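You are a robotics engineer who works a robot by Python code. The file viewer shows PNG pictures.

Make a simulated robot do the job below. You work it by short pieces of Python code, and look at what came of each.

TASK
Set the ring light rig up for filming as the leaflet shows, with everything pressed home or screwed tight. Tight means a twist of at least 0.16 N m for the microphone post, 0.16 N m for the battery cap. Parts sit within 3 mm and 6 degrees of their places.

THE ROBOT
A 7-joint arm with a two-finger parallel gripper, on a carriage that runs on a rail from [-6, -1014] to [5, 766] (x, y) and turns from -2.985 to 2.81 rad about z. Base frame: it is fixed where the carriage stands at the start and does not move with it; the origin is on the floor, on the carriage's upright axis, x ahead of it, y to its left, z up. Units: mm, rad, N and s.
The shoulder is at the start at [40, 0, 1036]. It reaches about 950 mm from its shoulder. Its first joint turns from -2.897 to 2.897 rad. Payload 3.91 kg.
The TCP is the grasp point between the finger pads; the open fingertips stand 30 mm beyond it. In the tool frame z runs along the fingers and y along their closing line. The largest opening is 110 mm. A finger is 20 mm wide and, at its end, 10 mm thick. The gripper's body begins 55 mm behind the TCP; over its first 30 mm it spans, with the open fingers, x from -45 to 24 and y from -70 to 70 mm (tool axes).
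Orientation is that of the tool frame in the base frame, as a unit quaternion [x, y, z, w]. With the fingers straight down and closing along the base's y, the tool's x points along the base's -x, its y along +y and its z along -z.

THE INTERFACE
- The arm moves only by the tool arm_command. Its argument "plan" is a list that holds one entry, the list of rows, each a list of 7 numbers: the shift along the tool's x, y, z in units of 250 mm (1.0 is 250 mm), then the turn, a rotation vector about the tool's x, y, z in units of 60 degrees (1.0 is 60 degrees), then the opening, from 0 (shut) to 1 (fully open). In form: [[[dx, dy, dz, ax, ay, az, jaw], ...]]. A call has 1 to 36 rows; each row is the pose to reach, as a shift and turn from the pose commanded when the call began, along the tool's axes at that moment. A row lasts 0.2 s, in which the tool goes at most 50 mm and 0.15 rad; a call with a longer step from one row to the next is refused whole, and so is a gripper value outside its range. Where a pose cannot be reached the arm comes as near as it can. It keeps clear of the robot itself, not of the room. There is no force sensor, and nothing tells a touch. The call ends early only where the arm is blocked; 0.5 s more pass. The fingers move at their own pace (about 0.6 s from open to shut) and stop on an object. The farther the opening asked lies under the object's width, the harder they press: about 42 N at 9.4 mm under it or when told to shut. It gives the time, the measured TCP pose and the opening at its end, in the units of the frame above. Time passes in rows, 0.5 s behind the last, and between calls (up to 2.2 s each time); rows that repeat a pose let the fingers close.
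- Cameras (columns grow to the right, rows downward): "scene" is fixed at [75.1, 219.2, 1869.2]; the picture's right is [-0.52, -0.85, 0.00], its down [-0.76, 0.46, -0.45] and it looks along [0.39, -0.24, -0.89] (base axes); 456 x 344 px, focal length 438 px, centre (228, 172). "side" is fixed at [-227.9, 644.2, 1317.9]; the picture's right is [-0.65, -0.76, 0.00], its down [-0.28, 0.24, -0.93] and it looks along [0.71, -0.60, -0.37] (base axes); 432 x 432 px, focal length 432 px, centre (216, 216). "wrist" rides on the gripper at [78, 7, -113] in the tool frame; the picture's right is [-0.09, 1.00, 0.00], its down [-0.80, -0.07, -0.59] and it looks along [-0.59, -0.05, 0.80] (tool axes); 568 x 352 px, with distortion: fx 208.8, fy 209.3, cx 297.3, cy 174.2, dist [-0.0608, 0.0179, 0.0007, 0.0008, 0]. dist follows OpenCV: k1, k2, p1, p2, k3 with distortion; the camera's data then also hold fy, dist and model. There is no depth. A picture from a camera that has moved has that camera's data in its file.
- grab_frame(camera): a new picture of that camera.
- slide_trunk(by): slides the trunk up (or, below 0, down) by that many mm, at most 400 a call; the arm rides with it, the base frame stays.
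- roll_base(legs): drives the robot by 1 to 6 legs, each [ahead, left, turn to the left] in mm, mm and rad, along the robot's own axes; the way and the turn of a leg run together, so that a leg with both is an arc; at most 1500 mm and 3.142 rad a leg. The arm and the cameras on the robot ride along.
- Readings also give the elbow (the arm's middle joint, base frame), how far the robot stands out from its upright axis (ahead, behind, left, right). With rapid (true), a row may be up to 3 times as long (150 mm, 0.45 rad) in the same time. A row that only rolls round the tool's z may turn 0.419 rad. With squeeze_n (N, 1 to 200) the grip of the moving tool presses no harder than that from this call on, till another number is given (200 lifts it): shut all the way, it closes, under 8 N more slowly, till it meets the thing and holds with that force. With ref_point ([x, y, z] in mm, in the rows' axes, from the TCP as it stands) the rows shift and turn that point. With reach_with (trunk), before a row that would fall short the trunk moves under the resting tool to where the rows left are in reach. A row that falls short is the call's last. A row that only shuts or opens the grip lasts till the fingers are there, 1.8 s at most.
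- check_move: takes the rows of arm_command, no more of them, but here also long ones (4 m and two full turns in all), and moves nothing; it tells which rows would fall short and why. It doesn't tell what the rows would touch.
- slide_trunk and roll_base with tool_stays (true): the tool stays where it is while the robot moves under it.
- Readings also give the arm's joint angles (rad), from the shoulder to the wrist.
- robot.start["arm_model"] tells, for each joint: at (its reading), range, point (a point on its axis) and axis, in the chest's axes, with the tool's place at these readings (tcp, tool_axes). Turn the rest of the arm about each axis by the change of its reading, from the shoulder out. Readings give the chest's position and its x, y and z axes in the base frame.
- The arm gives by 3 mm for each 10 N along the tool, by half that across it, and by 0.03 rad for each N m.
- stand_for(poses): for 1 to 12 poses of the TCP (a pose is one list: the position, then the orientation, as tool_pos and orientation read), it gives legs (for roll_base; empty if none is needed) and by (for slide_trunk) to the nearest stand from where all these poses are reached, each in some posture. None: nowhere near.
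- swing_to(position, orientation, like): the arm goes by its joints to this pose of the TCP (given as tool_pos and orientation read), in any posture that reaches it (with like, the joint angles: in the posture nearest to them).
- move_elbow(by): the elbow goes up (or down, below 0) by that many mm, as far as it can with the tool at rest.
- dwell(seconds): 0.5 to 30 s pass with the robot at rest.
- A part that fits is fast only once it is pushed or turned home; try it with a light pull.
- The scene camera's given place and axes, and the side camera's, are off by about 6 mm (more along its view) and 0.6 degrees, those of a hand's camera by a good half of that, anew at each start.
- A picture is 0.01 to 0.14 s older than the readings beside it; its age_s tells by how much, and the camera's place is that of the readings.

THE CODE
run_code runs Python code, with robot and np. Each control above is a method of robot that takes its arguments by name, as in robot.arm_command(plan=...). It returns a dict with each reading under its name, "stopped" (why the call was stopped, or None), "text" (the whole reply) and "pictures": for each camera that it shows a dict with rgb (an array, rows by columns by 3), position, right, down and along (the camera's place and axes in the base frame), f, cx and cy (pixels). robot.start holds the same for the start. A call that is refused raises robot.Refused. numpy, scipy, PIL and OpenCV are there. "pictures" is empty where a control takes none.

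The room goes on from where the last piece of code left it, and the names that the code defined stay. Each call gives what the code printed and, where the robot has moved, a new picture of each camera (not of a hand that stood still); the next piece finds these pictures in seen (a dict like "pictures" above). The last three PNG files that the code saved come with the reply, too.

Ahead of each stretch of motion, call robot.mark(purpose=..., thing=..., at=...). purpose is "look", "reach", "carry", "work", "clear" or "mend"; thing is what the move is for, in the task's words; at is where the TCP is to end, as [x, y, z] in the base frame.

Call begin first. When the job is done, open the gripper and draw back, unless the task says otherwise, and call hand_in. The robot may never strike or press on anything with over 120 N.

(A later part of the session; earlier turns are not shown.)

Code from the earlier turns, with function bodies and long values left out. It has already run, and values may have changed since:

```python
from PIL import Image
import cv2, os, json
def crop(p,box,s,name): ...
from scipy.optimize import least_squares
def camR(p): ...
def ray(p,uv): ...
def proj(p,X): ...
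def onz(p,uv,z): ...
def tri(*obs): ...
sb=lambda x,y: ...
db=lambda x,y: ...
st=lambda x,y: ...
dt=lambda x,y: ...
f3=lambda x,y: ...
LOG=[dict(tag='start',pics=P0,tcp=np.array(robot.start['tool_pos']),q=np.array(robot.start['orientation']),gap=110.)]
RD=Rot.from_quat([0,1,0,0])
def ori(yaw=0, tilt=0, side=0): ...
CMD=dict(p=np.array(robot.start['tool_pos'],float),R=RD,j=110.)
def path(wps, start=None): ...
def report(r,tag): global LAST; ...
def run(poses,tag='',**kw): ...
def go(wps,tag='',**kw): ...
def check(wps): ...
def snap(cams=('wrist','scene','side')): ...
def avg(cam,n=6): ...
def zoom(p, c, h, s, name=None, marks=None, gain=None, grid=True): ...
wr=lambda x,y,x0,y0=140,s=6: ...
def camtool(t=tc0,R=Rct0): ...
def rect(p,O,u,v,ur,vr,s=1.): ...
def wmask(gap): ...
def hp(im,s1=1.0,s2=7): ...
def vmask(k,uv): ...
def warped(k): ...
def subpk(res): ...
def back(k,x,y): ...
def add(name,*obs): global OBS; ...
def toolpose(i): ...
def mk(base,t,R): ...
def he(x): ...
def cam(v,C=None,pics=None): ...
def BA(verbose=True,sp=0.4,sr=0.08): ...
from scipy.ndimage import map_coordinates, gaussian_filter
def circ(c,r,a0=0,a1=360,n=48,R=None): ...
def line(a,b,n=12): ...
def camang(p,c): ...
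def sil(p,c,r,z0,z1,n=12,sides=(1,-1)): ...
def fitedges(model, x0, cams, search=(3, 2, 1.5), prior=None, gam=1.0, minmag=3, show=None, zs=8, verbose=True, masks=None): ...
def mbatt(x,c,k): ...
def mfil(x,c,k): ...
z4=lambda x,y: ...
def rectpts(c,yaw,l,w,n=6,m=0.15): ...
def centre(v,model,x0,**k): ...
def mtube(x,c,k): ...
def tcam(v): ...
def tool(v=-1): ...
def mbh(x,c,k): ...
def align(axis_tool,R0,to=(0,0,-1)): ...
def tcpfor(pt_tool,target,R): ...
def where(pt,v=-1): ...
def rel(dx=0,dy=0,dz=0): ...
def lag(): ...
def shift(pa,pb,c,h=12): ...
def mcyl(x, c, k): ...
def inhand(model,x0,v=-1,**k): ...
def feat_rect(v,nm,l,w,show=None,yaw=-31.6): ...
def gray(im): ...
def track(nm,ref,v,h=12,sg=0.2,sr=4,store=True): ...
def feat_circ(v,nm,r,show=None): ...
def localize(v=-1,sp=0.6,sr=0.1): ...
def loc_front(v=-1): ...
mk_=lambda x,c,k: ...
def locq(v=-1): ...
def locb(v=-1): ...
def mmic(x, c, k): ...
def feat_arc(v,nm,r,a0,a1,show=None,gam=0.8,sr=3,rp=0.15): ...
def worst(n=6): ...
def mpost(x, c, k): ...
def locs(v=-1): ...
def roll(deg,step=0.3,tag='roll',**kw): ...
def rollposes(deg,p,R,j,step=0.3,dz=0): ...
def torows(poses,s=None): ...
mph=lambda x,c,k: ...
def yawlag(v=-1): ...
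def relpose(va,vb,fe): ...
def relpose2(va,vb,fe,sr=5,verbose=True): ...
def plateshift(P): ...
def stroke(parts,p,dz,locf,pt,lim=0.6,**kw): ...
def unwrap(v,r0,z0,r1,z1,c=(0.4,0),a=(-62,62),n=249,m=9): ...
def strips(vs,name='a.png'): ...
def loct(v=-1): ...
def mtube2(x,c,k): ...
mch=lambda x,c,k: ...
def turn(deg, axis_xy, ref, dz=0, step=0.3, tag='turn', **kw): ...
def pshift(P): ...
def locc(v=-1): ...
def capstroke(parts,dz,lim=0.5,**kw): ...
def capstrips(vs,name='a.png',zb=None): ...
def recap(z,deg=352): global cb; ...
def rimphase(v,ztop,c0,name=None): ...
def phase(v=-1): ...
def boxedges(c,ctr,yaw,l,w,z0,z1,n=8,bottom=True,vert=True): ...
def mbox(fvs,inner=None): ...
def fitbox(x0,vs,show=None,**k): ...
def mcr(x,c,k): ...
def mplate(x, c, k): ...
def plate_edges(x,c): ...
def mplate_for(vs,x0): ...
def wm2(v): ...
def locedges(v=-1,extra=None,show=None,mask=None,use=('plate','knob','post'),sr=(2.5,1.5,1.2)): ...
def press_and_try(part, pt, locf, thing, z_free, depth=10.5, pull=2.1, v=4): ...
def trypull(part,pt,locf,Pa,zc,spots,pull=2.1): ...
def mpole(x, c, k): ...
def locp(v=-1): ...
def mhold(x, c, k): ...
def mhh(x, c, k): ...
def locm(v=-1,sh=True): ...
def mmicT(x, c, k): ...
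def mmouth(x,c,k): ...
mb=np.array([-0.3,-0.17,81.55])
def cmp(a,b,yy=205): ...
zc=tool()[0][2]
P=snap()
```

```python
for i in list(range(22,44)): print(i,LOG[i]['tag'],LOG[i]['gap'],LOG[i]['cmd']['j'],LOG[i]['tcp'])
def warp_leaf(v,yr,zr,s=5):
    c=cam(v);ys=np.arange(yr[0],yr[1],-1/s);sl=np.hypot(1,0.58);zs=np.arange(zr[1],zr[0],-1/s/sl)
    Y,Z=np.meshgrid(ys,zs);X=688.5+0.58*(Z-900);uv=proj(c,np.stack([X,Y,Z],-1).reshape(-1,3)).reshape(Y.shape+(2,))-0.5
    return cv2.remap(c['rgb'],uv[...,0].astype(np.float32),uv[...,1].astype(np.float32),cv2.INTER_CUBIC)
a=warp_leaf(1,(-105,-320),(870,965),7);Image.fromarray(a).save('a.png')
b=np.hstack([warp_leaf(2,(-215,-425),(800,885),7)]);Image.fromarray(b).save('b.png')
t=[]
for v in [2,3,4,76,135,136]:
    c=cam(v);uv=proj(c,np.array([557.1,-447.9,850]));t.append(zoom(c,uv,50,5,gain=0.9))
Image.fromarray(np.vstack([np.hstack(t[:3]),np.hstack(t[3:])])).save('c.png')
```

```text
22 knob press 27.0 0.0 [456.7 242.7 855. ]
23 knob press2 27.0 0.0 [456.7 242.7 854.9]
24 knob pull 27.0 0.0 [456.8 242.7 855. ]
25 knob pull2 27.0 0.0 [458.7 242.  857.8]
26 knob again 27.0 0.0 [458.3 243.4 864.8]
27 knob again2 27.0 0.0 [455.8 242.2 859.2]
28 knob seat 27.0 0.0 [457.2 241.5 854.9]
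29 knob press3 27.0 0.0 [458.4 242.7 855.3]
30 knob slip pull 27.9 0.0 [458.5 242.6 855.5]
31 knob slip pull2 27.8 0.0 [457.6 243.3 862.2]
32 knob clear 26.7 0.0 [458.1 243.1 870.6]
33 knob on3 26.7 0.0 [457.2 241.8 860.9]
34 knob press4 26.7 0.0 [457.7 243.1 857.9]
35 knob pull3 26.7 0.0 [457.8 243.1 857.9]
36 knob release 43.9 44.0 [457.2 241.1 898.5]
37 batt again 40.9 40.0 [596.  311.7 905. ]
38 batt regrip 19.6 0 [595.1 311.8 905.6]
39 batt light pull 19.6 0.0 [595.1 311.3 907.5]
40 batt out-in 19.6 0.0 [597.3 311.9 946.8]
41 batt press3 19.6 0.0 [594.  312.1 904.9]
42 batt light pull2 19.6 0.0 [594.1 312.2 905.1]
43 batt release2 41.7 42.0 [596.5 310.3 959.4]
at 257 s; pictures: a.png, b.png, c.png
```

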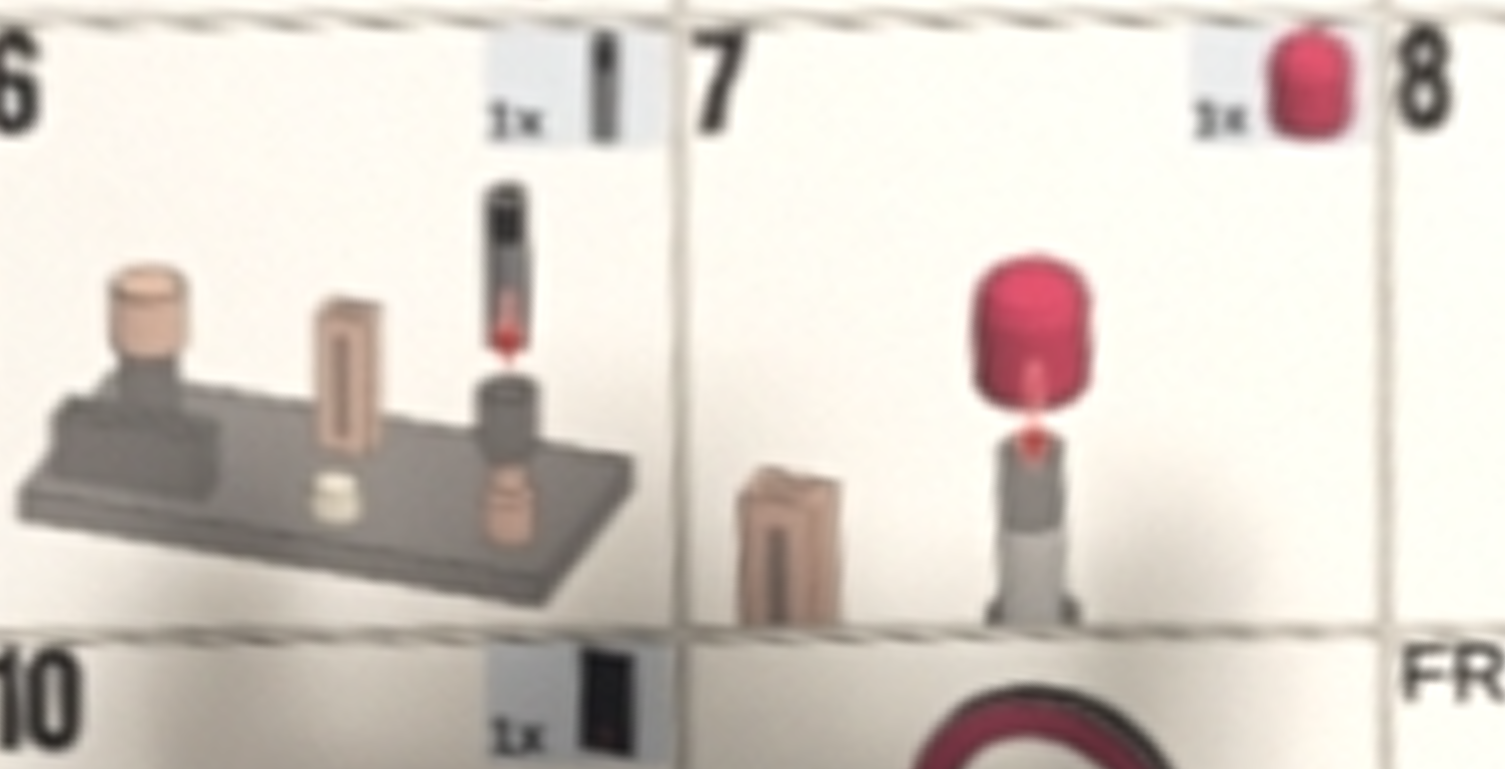

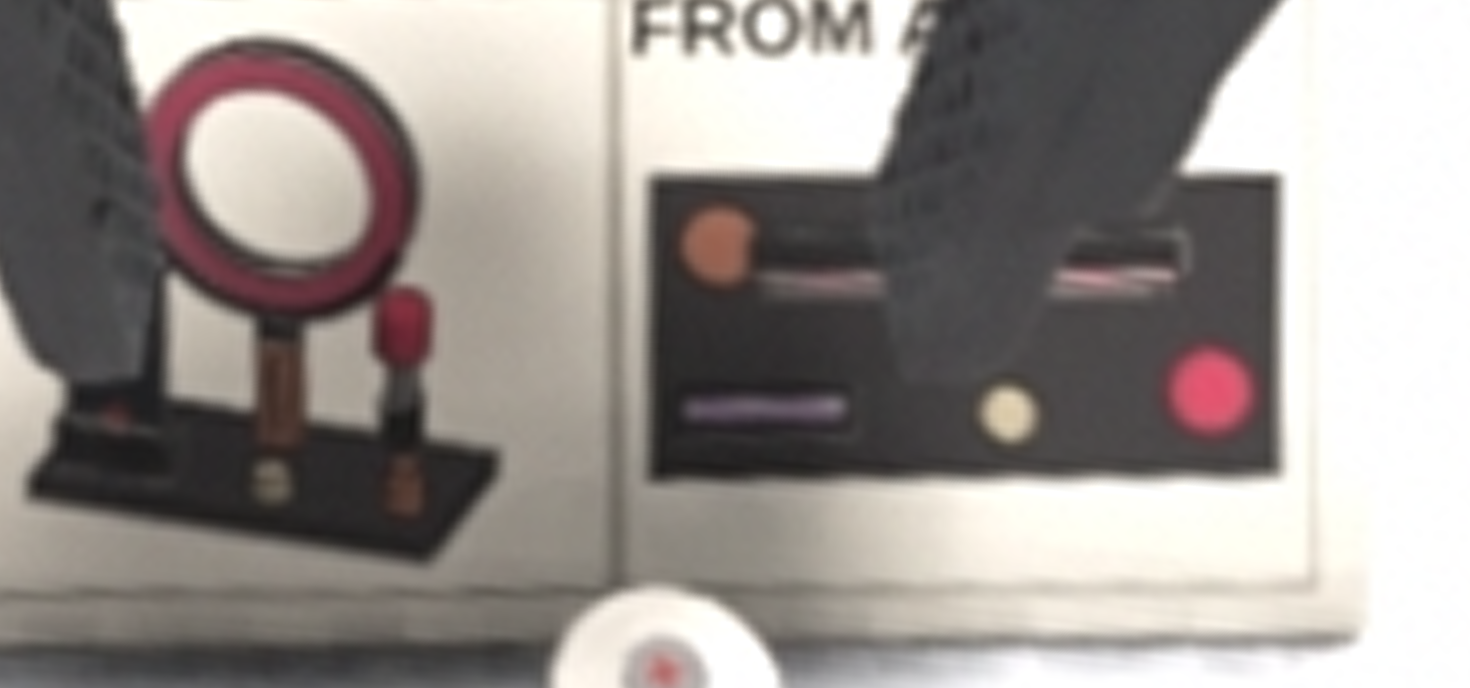

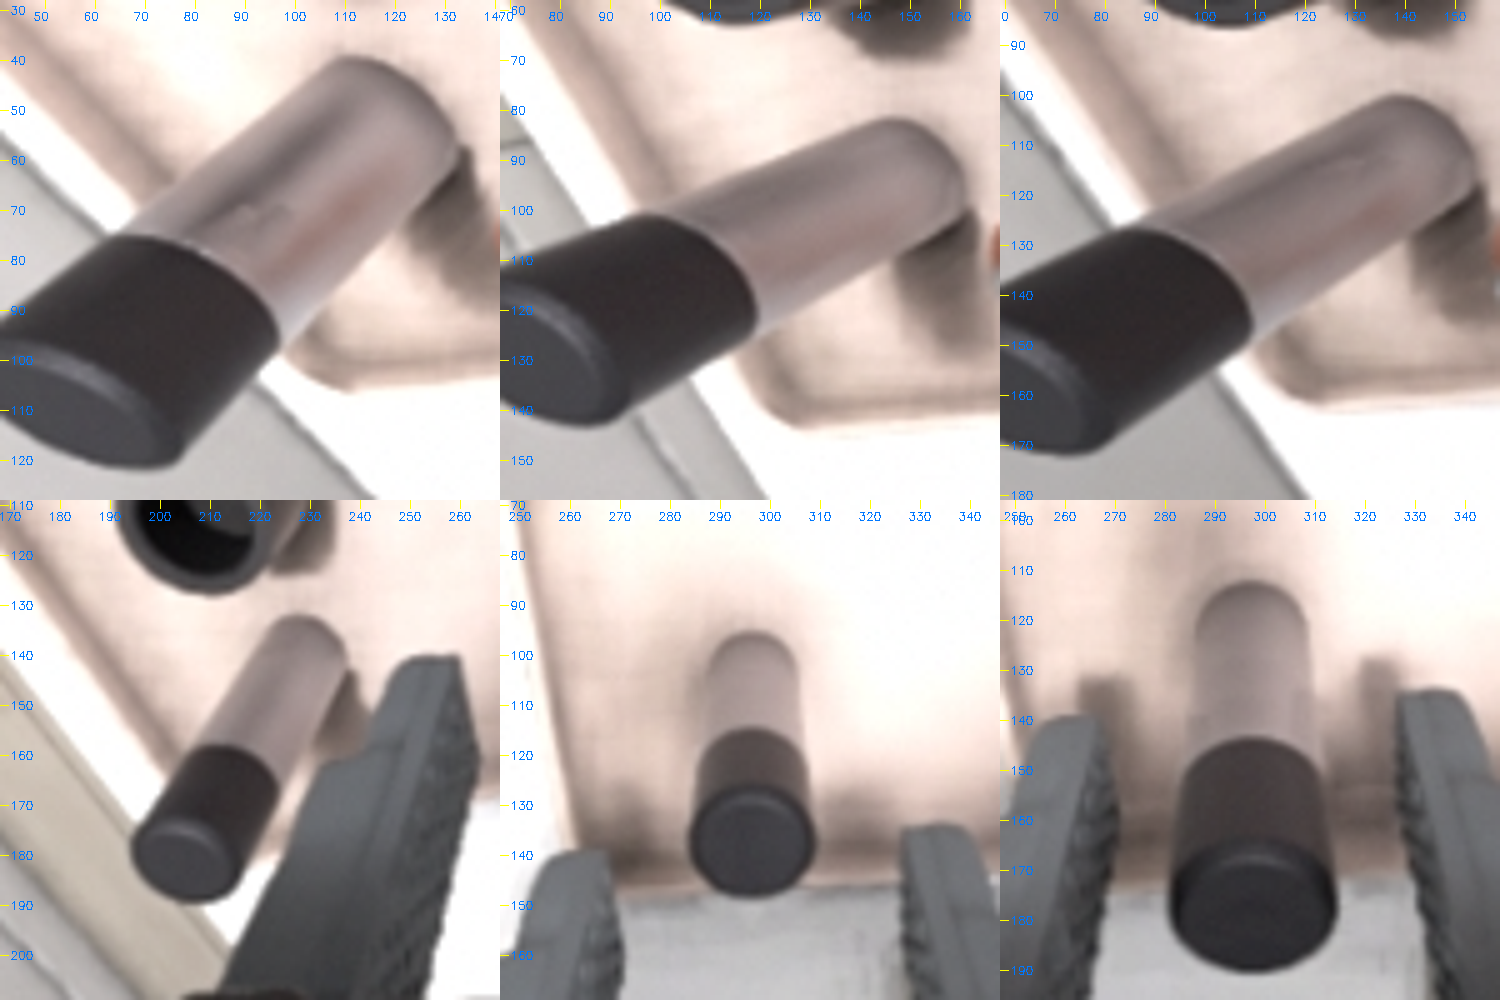

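```python
cD=cam('D')
def handrise(a,b):
    p,R=tool(a);out=[]
    for pt,h in (([0,0,-75],(22,13)),([0,0,-20],(13,13))):
        X=p+R.apply(pt);uv=proj(cD,X);k=(proj(cD,X+[0,0,1])-uv)[1]
        s=shift(LOG[a]['pics']['side'],LOG[b]['pics']['side'],(int(uv[0]),int(uv[1])),h)
        out.append((round(s[1]/k,2),round(s[0]/-k,2),round(s[2],3)) if s is not None else None)
    return out
for a,b in [(11,12),(38,39),(41,42),(23,24),(24,25),(29,30),(34,35),(112,113),(122,123),(132,133),(142,143),(148,149)]:
    try: print(a,b,LOG[b]['tag'],'cmd above seat',round(LOG[b]['cmd']['p'][2]-tool(a)[0][2],2),handrise(a,b))
    except Exception as e: print(a,b,repr(e))
```

```text
11 12 batt pull cmd above seat 4.46 [(np.float64(3.54), np.float64(-0.45), np.float64(0.994)), (np.float64(3.13), np.float64(-0.39), np.float64(0.994))]
38 39 batt light pull cmd above seat 2.22 [(np.float64(1.51), np.float64(-0.11), np.float64(0.994)), (np.float64(1.22), np.float64(-0.11), np.float64(0.998))]
41 42 batt light pull2 cmd above seat 2.02 [(np.float64(0.2), np.float64(-0.15), np.float64(0.998)), (np.float64(0.16), np.float64(-0.09), np.float64(0.999))]
23 24 knob pull cmd above seat 2.11 [(np.float64(0.06), np.float64(-0.02), np.float64(0.999)), (np.float64(-0.03), np.float64(-0.08), np.float64(1.0))]
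24 25 knob pull2 cmd above seat 3.52 [(np.float64(2.68), np.float64(-0.01), np.float64(0.992)), (np.float64(1.4), np.float64(-0.18), np.float64(0.988))]
29 30 knob slip pull cmd above seat 4.22 [(np.float64(0.42), np.float64(0.18), np.float64(0.995)), (np.float64(0.18), np.float64(-0.05), np.float64(0.996))]
34 35 knob pull3 cmd above seat 1.83 [(np.float64(0.2), np.float64(-0.21), np.float64(0.998)), (np.float64(0.01), np.float64(-0.2), np.float64(0.999))]
112 113 cradle pull cmd above seat 2.1 [(np.float64(-0.05), np.float64(-0.27), np.float64(0.999)), (np.float64(0.01), np.float64(0.0), np.float64(1.0))]
122 123 pole pull cmd above seat 2.1 [(np.float64(0.07), np.float64(-0.02), np.float64(0.999)), (np.float64(0.07), np.float64(-0.08), np.float64(1.0))]
132 133 holder pull cmd above seat 2.1 [(np.float64(0.09), np.float64(-0.4), np.float64(0.997)), (np.float64(0.1), np.float64(-0.13), np.float64(0.999))]
142 143 mic pull cmd above seat 2.0 [(np.float64(0.89), np.float64(0.14), np.float64(0.994)), (np.float64(1.21), np.float64(0.27), np.float64(0.997))]
148 149 mic pull3 cmd above seat 2.17 [(np.float64(1.82), np.float64(-0.35), np.float64(0.994)), (np.float64(1.86), np.float64(0.05), np.float64(0.998))]
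at 257 s; pictures: none, as the robot has not moved
```

```python
robot.mark(purpose='mend',thing='microphone',at=[415.8,159.4,961.1])
go([dict(p=[415.7,159.5,989.5],v=14),dict(p=[415.7,159.5,980],v=3.2)],'mic out-in')
P=snap();locm();print('bottom',where(mb),lag())
if where(mb)[2]<900.5:
    robot.mark(purpose='work',thing='microphone',at=[415.8,159.4,961.1])
    go([dict(p=[415.6,159.4,964],v=7,b=2),dict(p=[415.6,159.4,955],v=3,hold=2)],'mic press3')
    Pa=snap();locm();print('bottom',where(mb),lag());cmp(148,len(LOG)-1);print(handrise(148,len(LOG)-1))
```

```text
[150] mic out-in t=258.8 tcp=[415.7 160.7 980.4] err=[0.  1.2 0.4] rerr(deg)=[ 0.115 -0.229  0.229] gap=20.7 stopped=None J=[-0.677, 0.22, -0.307, 2.1, 0.091, 0.831, 0.316]
foot [416.664 160.068  13.305]
loc 150 [ 0.313 -0.731  0.447 -0.023 -0.026 -0.054] res [-0.2 -0.1  0.4  2.1 -0.7 -1. ]
bottom [416.652 159.661 899.007] [0.  1.2 0.4]
[151] mic press3 t=260.5 tcp=[416.5 159.7 961.1] err=[0.9 0.3 6.1] rerr(deg)=[ 0.458 -0.229  0.115] gap=20.7 stopped=None J=[-0.661, 0.255, -0.297, 2.119, 0.113, 0.777, 0.293]
foot [416.901 159.464  13.306]
loc 151 [ 0.083 -0.328  0.242  0.002 -0.004 -0.045] res [ 0.2 -0.4 -0.1  1.7 -0.3 -0.7]
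bottom [416.833 159.219 879.557] [0.9 0.3 6.1]
148 151 rim [-0.014 -0.046  0.998] holder low [-0.134  0.252  0.985] foot [0.032 0.18  0.997]
    side hand [0.385 0.047 0.997] fingers [0.222 0.052 0.997] holder [0.054 0.011 1.   ]
[(np.float64(-0.08), np.float64(0.92), np.float64(0.995)), (np.float64(-0.08), np.float64(0.59), np.float64(0.996))]
at 261 s; pictures: scene, wrist, side
```

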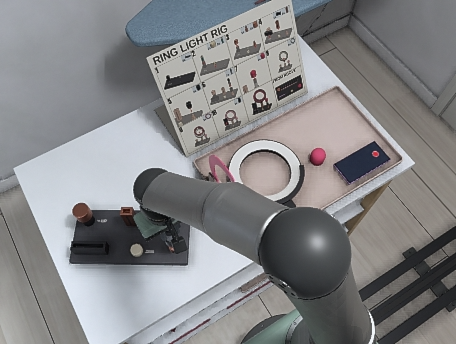

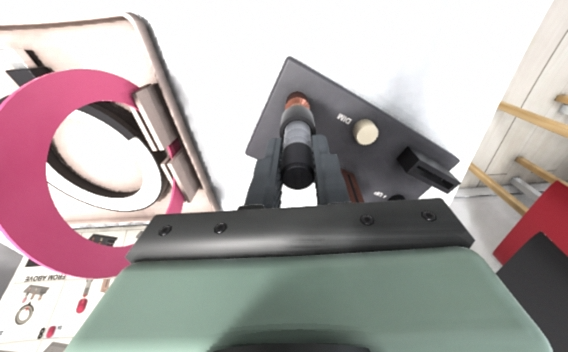

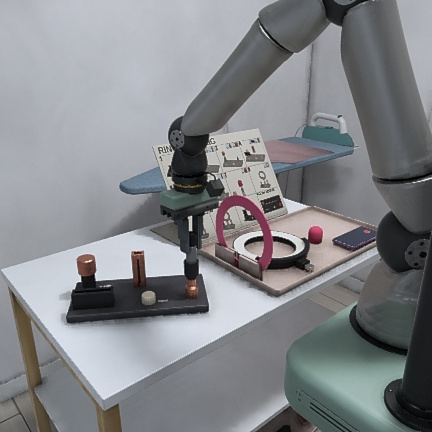

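```python
go([dict(p=[415.6,159.4,960],v=3,b=0.5),dict(p=[415.6,159.4,962.1],v=1.1)],'mic pull4')
P=snap();cmp(151,152);print(handrise(151,152),lag())
```

```text
[152] mic pull4 t=261.7 tcp=[416.2 159.5 961.8] err=[ 0.6  0.1 -0.3] rerr(deg)=[0.115 0.    0.115] gap=20.7 stopped=None J=[-0.665, 0.253, -0.298, 2.117, 0.106, 0.784, 0.3]
151 152 rim [ 0.016 -0.366  0.997] holder low [ 0.22  -0.212  0.986] foot [ 0.126 -0.175  0.992]
    side hand [-0.314 -0.088  0.997] fingers [-0.169 -0.172  0.997] holder [-0.012 -0.024  1.   ]
[(np.float64(0.25), np.float64(-0.88), np.float64(0.996)), (np.float64(0.25), np.float64(-0.41), np.float64(0.996))] [ 0.6  0.1 -0.3]
at 262 s; pictures: scene, wrist, side
```

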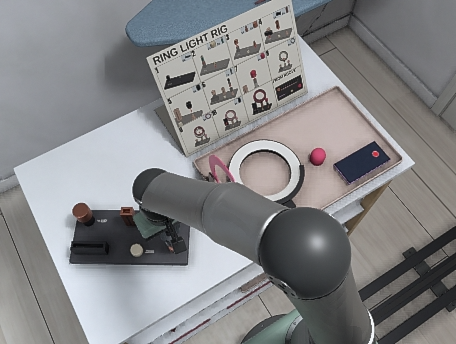

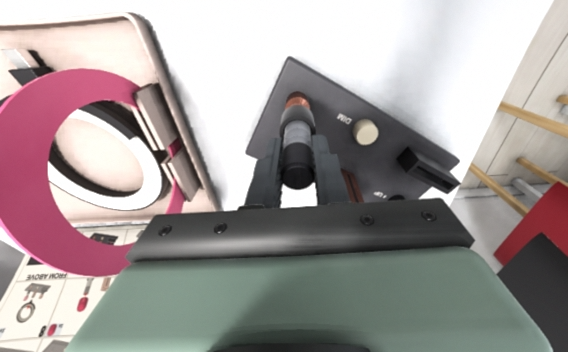

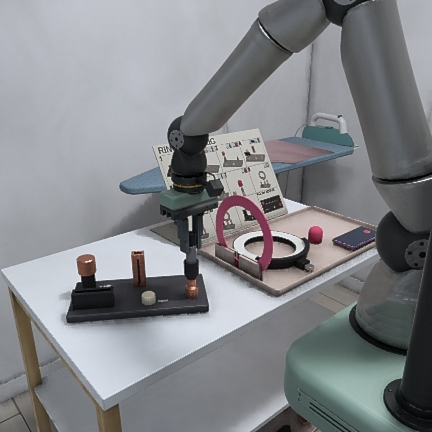

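```python
go([dict(p=[415.6,159.4,962.65],v=1)],'mic pull5')
P=snap();cmp(152,153);print(handrise(152,153),handrise(151,153),lag())
```

```text
[153] mic pull5 t=262.2 tcp=[416.6 160.5 961.6] err=[ 1.    1.1  -1.05] rerr(deg)=[ 0.    -0.229  0.115] gap=20.7 stopped=None J=[-0.668, 0.251, -0.298, 2.119, 0.103, 0.782, 0.304]
152 153 rim [-0.072 -0.295  0.998] holder low [ 0.001 -0.291  0.996] foot [-0.013 -0.145  0.995]
    side hand [-0.105 -0.376  0.997] fingers [-0.024 -0.318  0.997] holder [-0.013  0.025  1.   ]
[(np.float64(0.91), np.float64(-0.26), np.float64(0.996)), (np.float64(0.96), np.float64(-0.13), np.float64(0.997))] [(np.float64(1.06), np.float64(-1.14), np.float64(0.995)), (np.float64(1.17), np.float64(-0.55), np.float64(0.993))] [ 1.    1.1  -1.05]
at 262 s; pictures: scene, wrist, side
```

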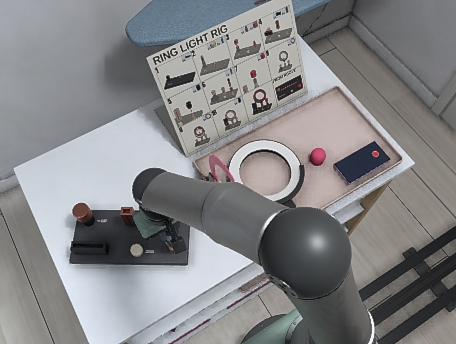

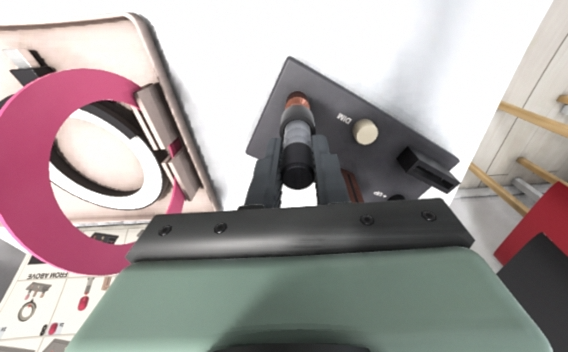

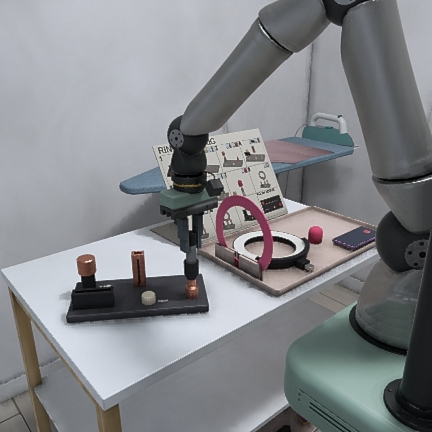

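```python
W=lambda i:LOG[i]['pics']['wrist']
for a,b in [(141,142),(142,143),(147,148),(148,149),(150,151),(151,152),(152,153)]:
    print(a,b,'head',shift(W(a),W(b),(298,176),(17,15)),'neck',shift(W(a),W(b),(298,146),(14,6)),'holder side',shift(W(a),W(b),(284,122),(5,9)),shift(W(a),W(b),(313,122),(5,9)),'knob',shift(W(a),W(b),(366,131),16))
print('holder test',[shift(W(a),W(b),(298,165),(20,18)) for a,b in [(131,132),(132,133)]])
```

```text
141 142 head [0.001 0.099 0.999] neck [-0.01  -0.002  0.999] holder side [-0.35   0.196  0.997] [-0.194 -0.095  0.998] knob [0.044 0.15  0.999]
142 143 head [ 0.014 -0.016  1.   ] neck [-0.032  0.012  1.   ] holder side [-0.024 -0.589  0.998] [-0.32  -0.427  0.989] knob [-0.588 -0.383  0.999]
147 148 head [-0.023  0.008  1.   ] neck [0.006 0.017 1.   ] holder side [-0.115  0.458  0.998] [0.004 0.11  0.999] knob [ 0.107 -0.076  0.999]
148 149 head [-0.001 -0.048  1.   ] neck [ 0.009 -0.022  1.   ] holder side [ 0.23  -1.147  0.998] [-0.244 -0.877  0.991] knob [-0.51  -0.47   0.999]
Traceback (most recent call last):
  File "code148", line 3, in <module>
    print(a,b,'head',shift(W(a),W(b),(298,176),(17,15)),'neck',shift(W(a),W(b),(298,146),(14,6)),'holder side',shift(W(a),W(b),(284,122),(5,9)),shift(W(a),W(b),(313,122),(5,9)),'knob',shift(W(a),W(b),(366,131),16))
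                                                                                                               ~~~~~^^^^^^^^^^^^^^^^^^^^^^^^^^^
  File "code27", line 6, in shift
    cc,M=cv2.findTransformECC(np.ascontiguousarray(a[y-hy:y+hy,x-hx:x+hx]),b,M,cv2.MOTION_TRANSLATION,(3,100,1e-6),None,1)
         ~~~~~~~~~~~~~~~~~~~~^^^^^^^^^^^^^^^^^^^^^^^^^^^^^^^^^^^^^^^^^^^^^^^^^^^^^^^^^^^^^^^^^^^^^^^^^^^^^^^^^^^^^^^^^^^^^
cv2.error: OpenCV(4.12.0) /io/opencv/modules/video/src/ecc.cpp:589: error: (-7:Iterations do not converge) The algorithm stopped before its convergence. The correlation is going to be minimized. Images may be uncorrelated or non-overlapped in function 'findTransformECC'
at 262 s; pictures: none, as the robot has not moved
```

```python
def sh(*a):
    try: return shift(*a)
    except Exception: return None
for a,b in [(151,152),(152,153)]:
    print(a,b,'head',sh(W(a),W(b),(298,176),(17,15)),'neck',sh(W(a),W(b),(298,146),(14,6)),'holder side',sh(W(a),W(b),(284,122),(5,9)),sh(W(a),W(b),(313,122),(5,9)),'knob',sh(W(a),W(b),(366,131),16))
print('holder test',[sh(W(a),W(b),(298,165),(20,18)) for a,b in [(131,132),(132,133)]])
```

```text
151 152 head [-0.012 -0.071  1.   ] neck [-0.05  -0.005  0.999] holder side [ 0.127 -0.524  0.998] [ 0.02  -0.089  0.998] knob [-0.065  0.052  1.   ]
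152 153 head [0.006 0.05  1.   ] neck [ 0.021 -0.005  1.   ] holder side [ 0.028 -0.261  0.999] [0.052 0.024 0.998] knob [-0.158 -0.317  0.999]
holder test [array([0.046, 0.019, 1.   ]), array([0.017, 0.02 , 1.   ])]
at 262 s; pictures: none, as the robot has not moved
```

```python
robot.mark(purpose='work',thing='microphone',at=[415.8,159.4,961.1])
go([dict(p=[415.6,159.4,949.5],v=4.5,hold=1)],'mic press4')
Pa=snap();locm();print('bottom',where(mb),lag())
# foam: measure from stored views
t=[];F0=np.array([438,-293,825.])
for v in [0,15,16,76,105,115,117,125]:
    c=cam(v);uv=proj(c,F0);print(v,uv)
    t.append(zoom(c,uv,45,4,gain=0.8))
Image.fromarray(np.vstack([np.hstack(t[:4]),np.hstack(t[4:])])).save('a.png')
a=zoom(cam('S',pics=Pa),proj(cam('S'),F0),20,15);b=zoom(cam('D',pics=Pa),proj(cam('D'),F0),20,15)
Image.fromarray(np.hstack([a,b])).save('b.png')
```

```text
[154] mic press4 t=263.2 tcp=[416.8 160.4 960.2] err=[ 1.2  1.  10.7] rerr(deg)=[ 0.    -0.344  0.115] gap=20.7 stopped=None J=[-0.667, 0.258, -0.297, 2.117, 0.105, 0.777, 0.304]
foot [417.02  159.568  13.308]
loc 154 [-0.081 -0.189  0.491  0.013  0.003 -0.024] res [ 0.5 -0.3  0.3  1.5 -1.2 -0.7]
bottom [417.235 159.925 878.934] [ 1.2  1.  10.7]
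0 [349.532 187.731]
15 [281.488 189.504]
16 [279.377 234.829]
76 [319.828 -40.927]
105 [408.698 119.09 ]
115 [364.087 107.483]
117 [383.277 133.377]
125 [460.038  19.899]
at 263 s; pictures: scene, wrist, side, a.png, b.png
```

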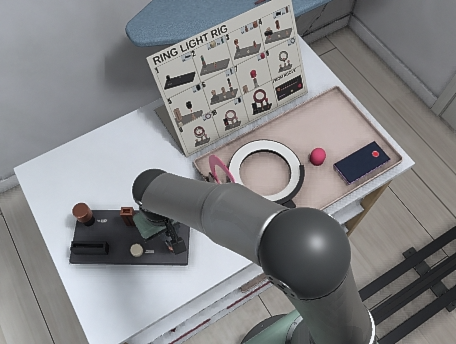

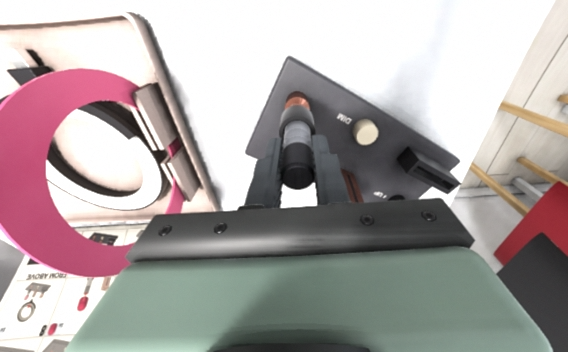

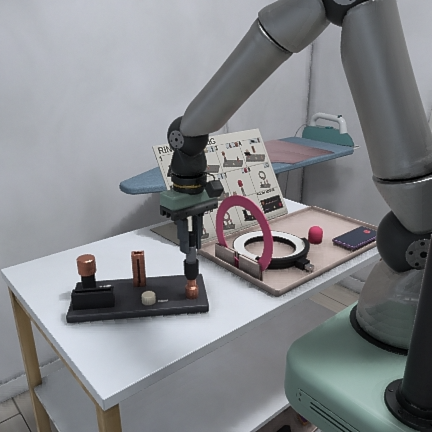

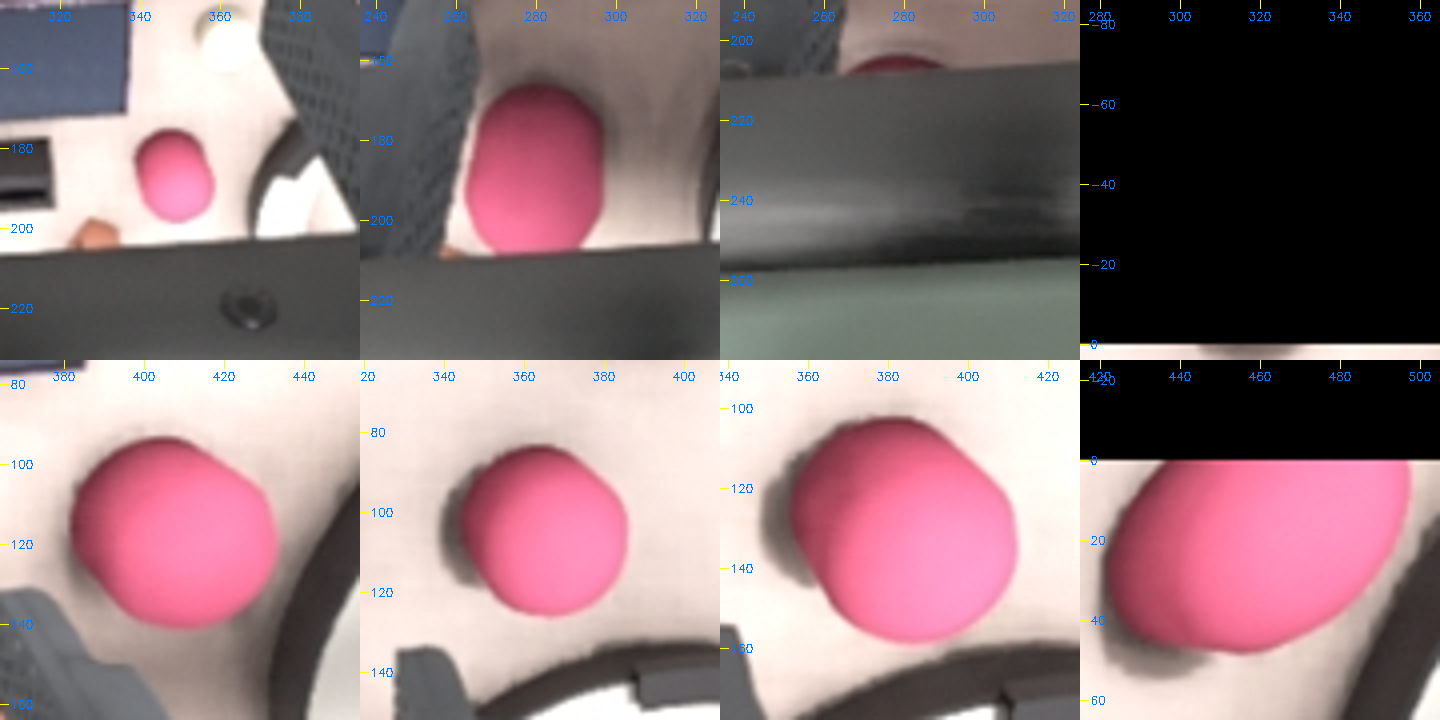

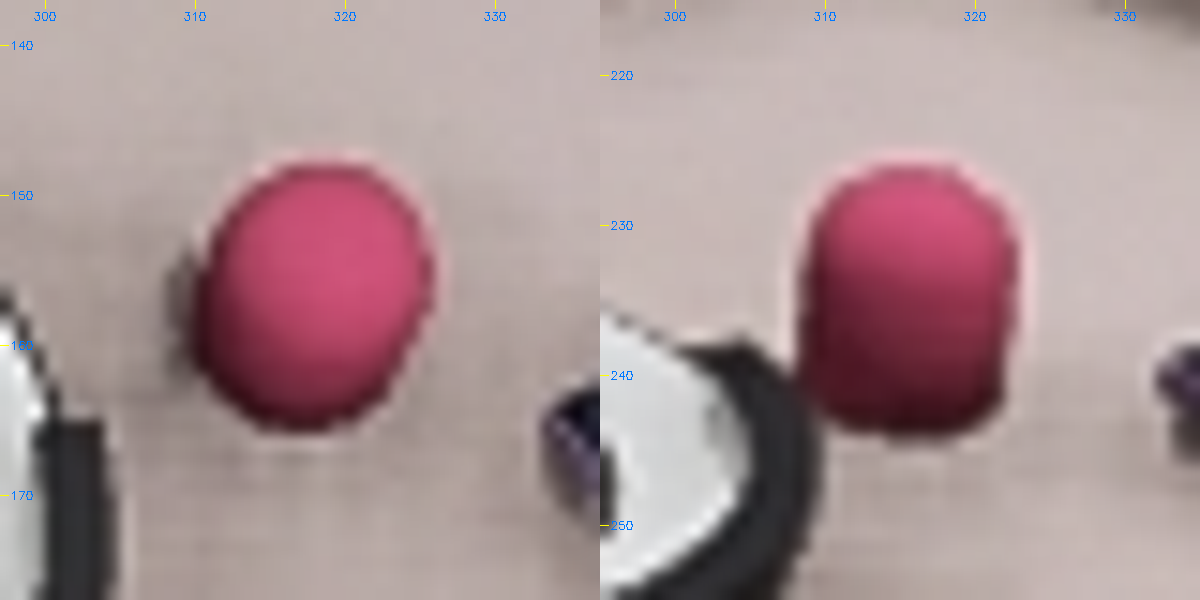

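```python
cmp(151,154);print(handrise(151,154))
from scipy.spatial import ConvexHull
from skimage import measure as _m
```

```text
151 154 rim [-0.192  0.064  0.995] holder low [-0.172 -0.413  0.975] foot [-0.245 -0.328  0.996]
    side hand [-0.523  0.35   0.994] fingers [-0.364  0.085  0.994] holder [-0.035  0.006  0.999]
[(np.float64(-0.64), np.float64(-1.06), np.float64(0.994)), (np.float64(-0.74), np.float64(-0.96), np.float64(0.99))]
Traceback (most recent call last):
  File "code151", line 3, in <module>
    from skimage import measure as _m
ModuleNotFoundError: No module named 'skimage'
at 263 s; pictures: none, as the robot has not moved
```

```python
from scipy.spatial import ConvexHull
def hullpts(c,P3,n=48):
    uv=proj(c,P3);h=ConvexHull(uv).vertices;return P3[h]
def foamcloud(x): # r,h,rb,hb,rt,hd  (local, bottom at z=0)
    r,h,rb,hb_,rt,hd=x;prof=[(rb,0),(r,hb_)]+[(rt+(r-rt)*np.cos(t),h-hd+hd*np.sin(t)) for t in np.linspace(0,np.pi/2,7)]
    return np.vstack([circ([0,0,z],rr,0,357,120) for rr,z in prof])
def pinkedge(c,ctr,rad,n=72,sel=None):
    a=c['rgb'].astype(float);q=gaussian_filter((a[...,0]-a[...,1])/(a[...,0]+25),0.4)
    out=[]
    for t in np.linspace(0,2*np.pi,n,endpoint=False):
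        ss=np.arange(0,rad,0.1);Q=np.array(ctr)+ss[:,None]*[np.cos(t),np.sin(t)]
        f=map_coordinates(q,[Q[:,1]-.5,Q[:,0]-.5],order=1,mode='nearest')
        k=np.argmax(f<0.24)
        if k<30: continue
        lo,hi=max(k-25,0),min(k+25,len(f)-1);th=(f[lo]+f[hi])/2;k2=lo+np.argmax(f[lo:hi]<th)
        P_=Q[k2]
        if 2<P_[0]<a.shape[1]-2 and 2<P_[1]<a.shape[0]-2 and (sel is None or sel(P_)): out.append(P_)
    return np.array(out)
def hulldist(uv,E):
    eq=ConvexHull(uv).equations;return (E@eq[:,:2].T+eq[:,2]).max(1)
FV=[(cam(0),None),(cam(15),lambda p:p[1]<205 and p[0]>265),(cam(105),None),(cam(115),None),(cam(117),None),(cam(125),None),(cam('S',pics=Pa),None),(cam('D',pics=Pa),lambda p:p[0]>310 or p[1]<236)]
FE=[pinkedge(c,proj(c,F0),50,sel=s) for c,s in FV]
def res(x):
    C=foamcloud(x[2:8])+[x[0],x[1],803.2];off=x[8:].reshape(-1,2)
    return np.concatenate([hulldist(proj(c,C)+o,E)/0.3 for (c,s),E,o in zip(FV,FE,off)]+[off.ravel()/0.25])
s=least_squares(res,np.r_[438,-293,19,46,16,4,8,12,np.zeros(2*len(FV))],loss='cauchy',f_scale=1.5);xf=s.x;print(xf[:8],xf[8:].round(1),np.median(abs(s.fun))*.3)
t=[]
for (c,sl),E,o in zip(FV,FE,xf[8:].reshape(-1,2)):
    C=foamcloud(xf[2:8])+[xf[0],xf[1],803.2];t.append(zoom(c,proj(c,F0),45,4,marks=[E,proj(c,hullpts(c,C))+o]))
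Image.fromarray(np.vstack([np.hstack(t[:4]),np.hstack(t[4:])])).save('a.png')
```

```text
[ 436.341 -295.105   19.78    48.386    7.067    6.179    6.669   18.931] [-0.1 -0.2  0.7 -0.7 -0.5  0.1 -0.   0.2 -1.6  0.1 -2.3  2.8 -0.2 -0.  -0.   0.8] 0.16142364114294597
at 263 s; pictures: a.png
```

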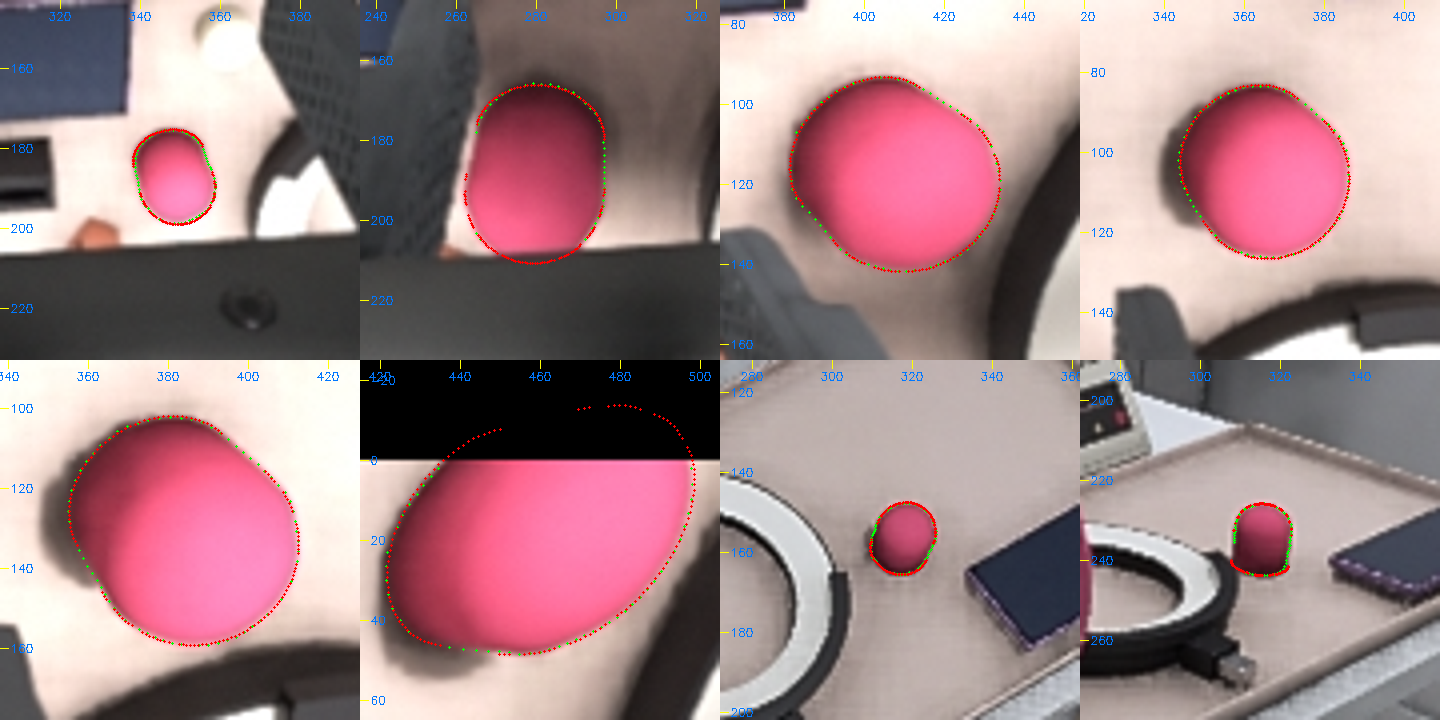

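```python
R0c=np.array([465,-150,825.])
def big(v,c,h,s,**k): return zoom(v,c,h,s,**k)
cS=cam('S',pics=LOG[135]['pics']);cD=cam('D',pics=LOG[135]['pics'])
a=zoom(cS,(262,182),(60,50),12,gain=0.7);Image.fromarray(a).save('a.png')
b=zoom(cD,(268,240),(60,50),12,gain=0.7);Image.fromarray(b).save('b.png')
t=[cv2.resize(zoom(cam(v),(284,176),(284,176),2,gain=0.7),(852,528)) for v in [0,15,16,115,117,105]]
Image.fromarray(np.vstack([np.hstack(t[:2]),np.hstack(t[2:4]),np.hstack(t[4:])])).save('c.png')
```

```text
at 263 s; pictures: a.png, b.png, c.png
```

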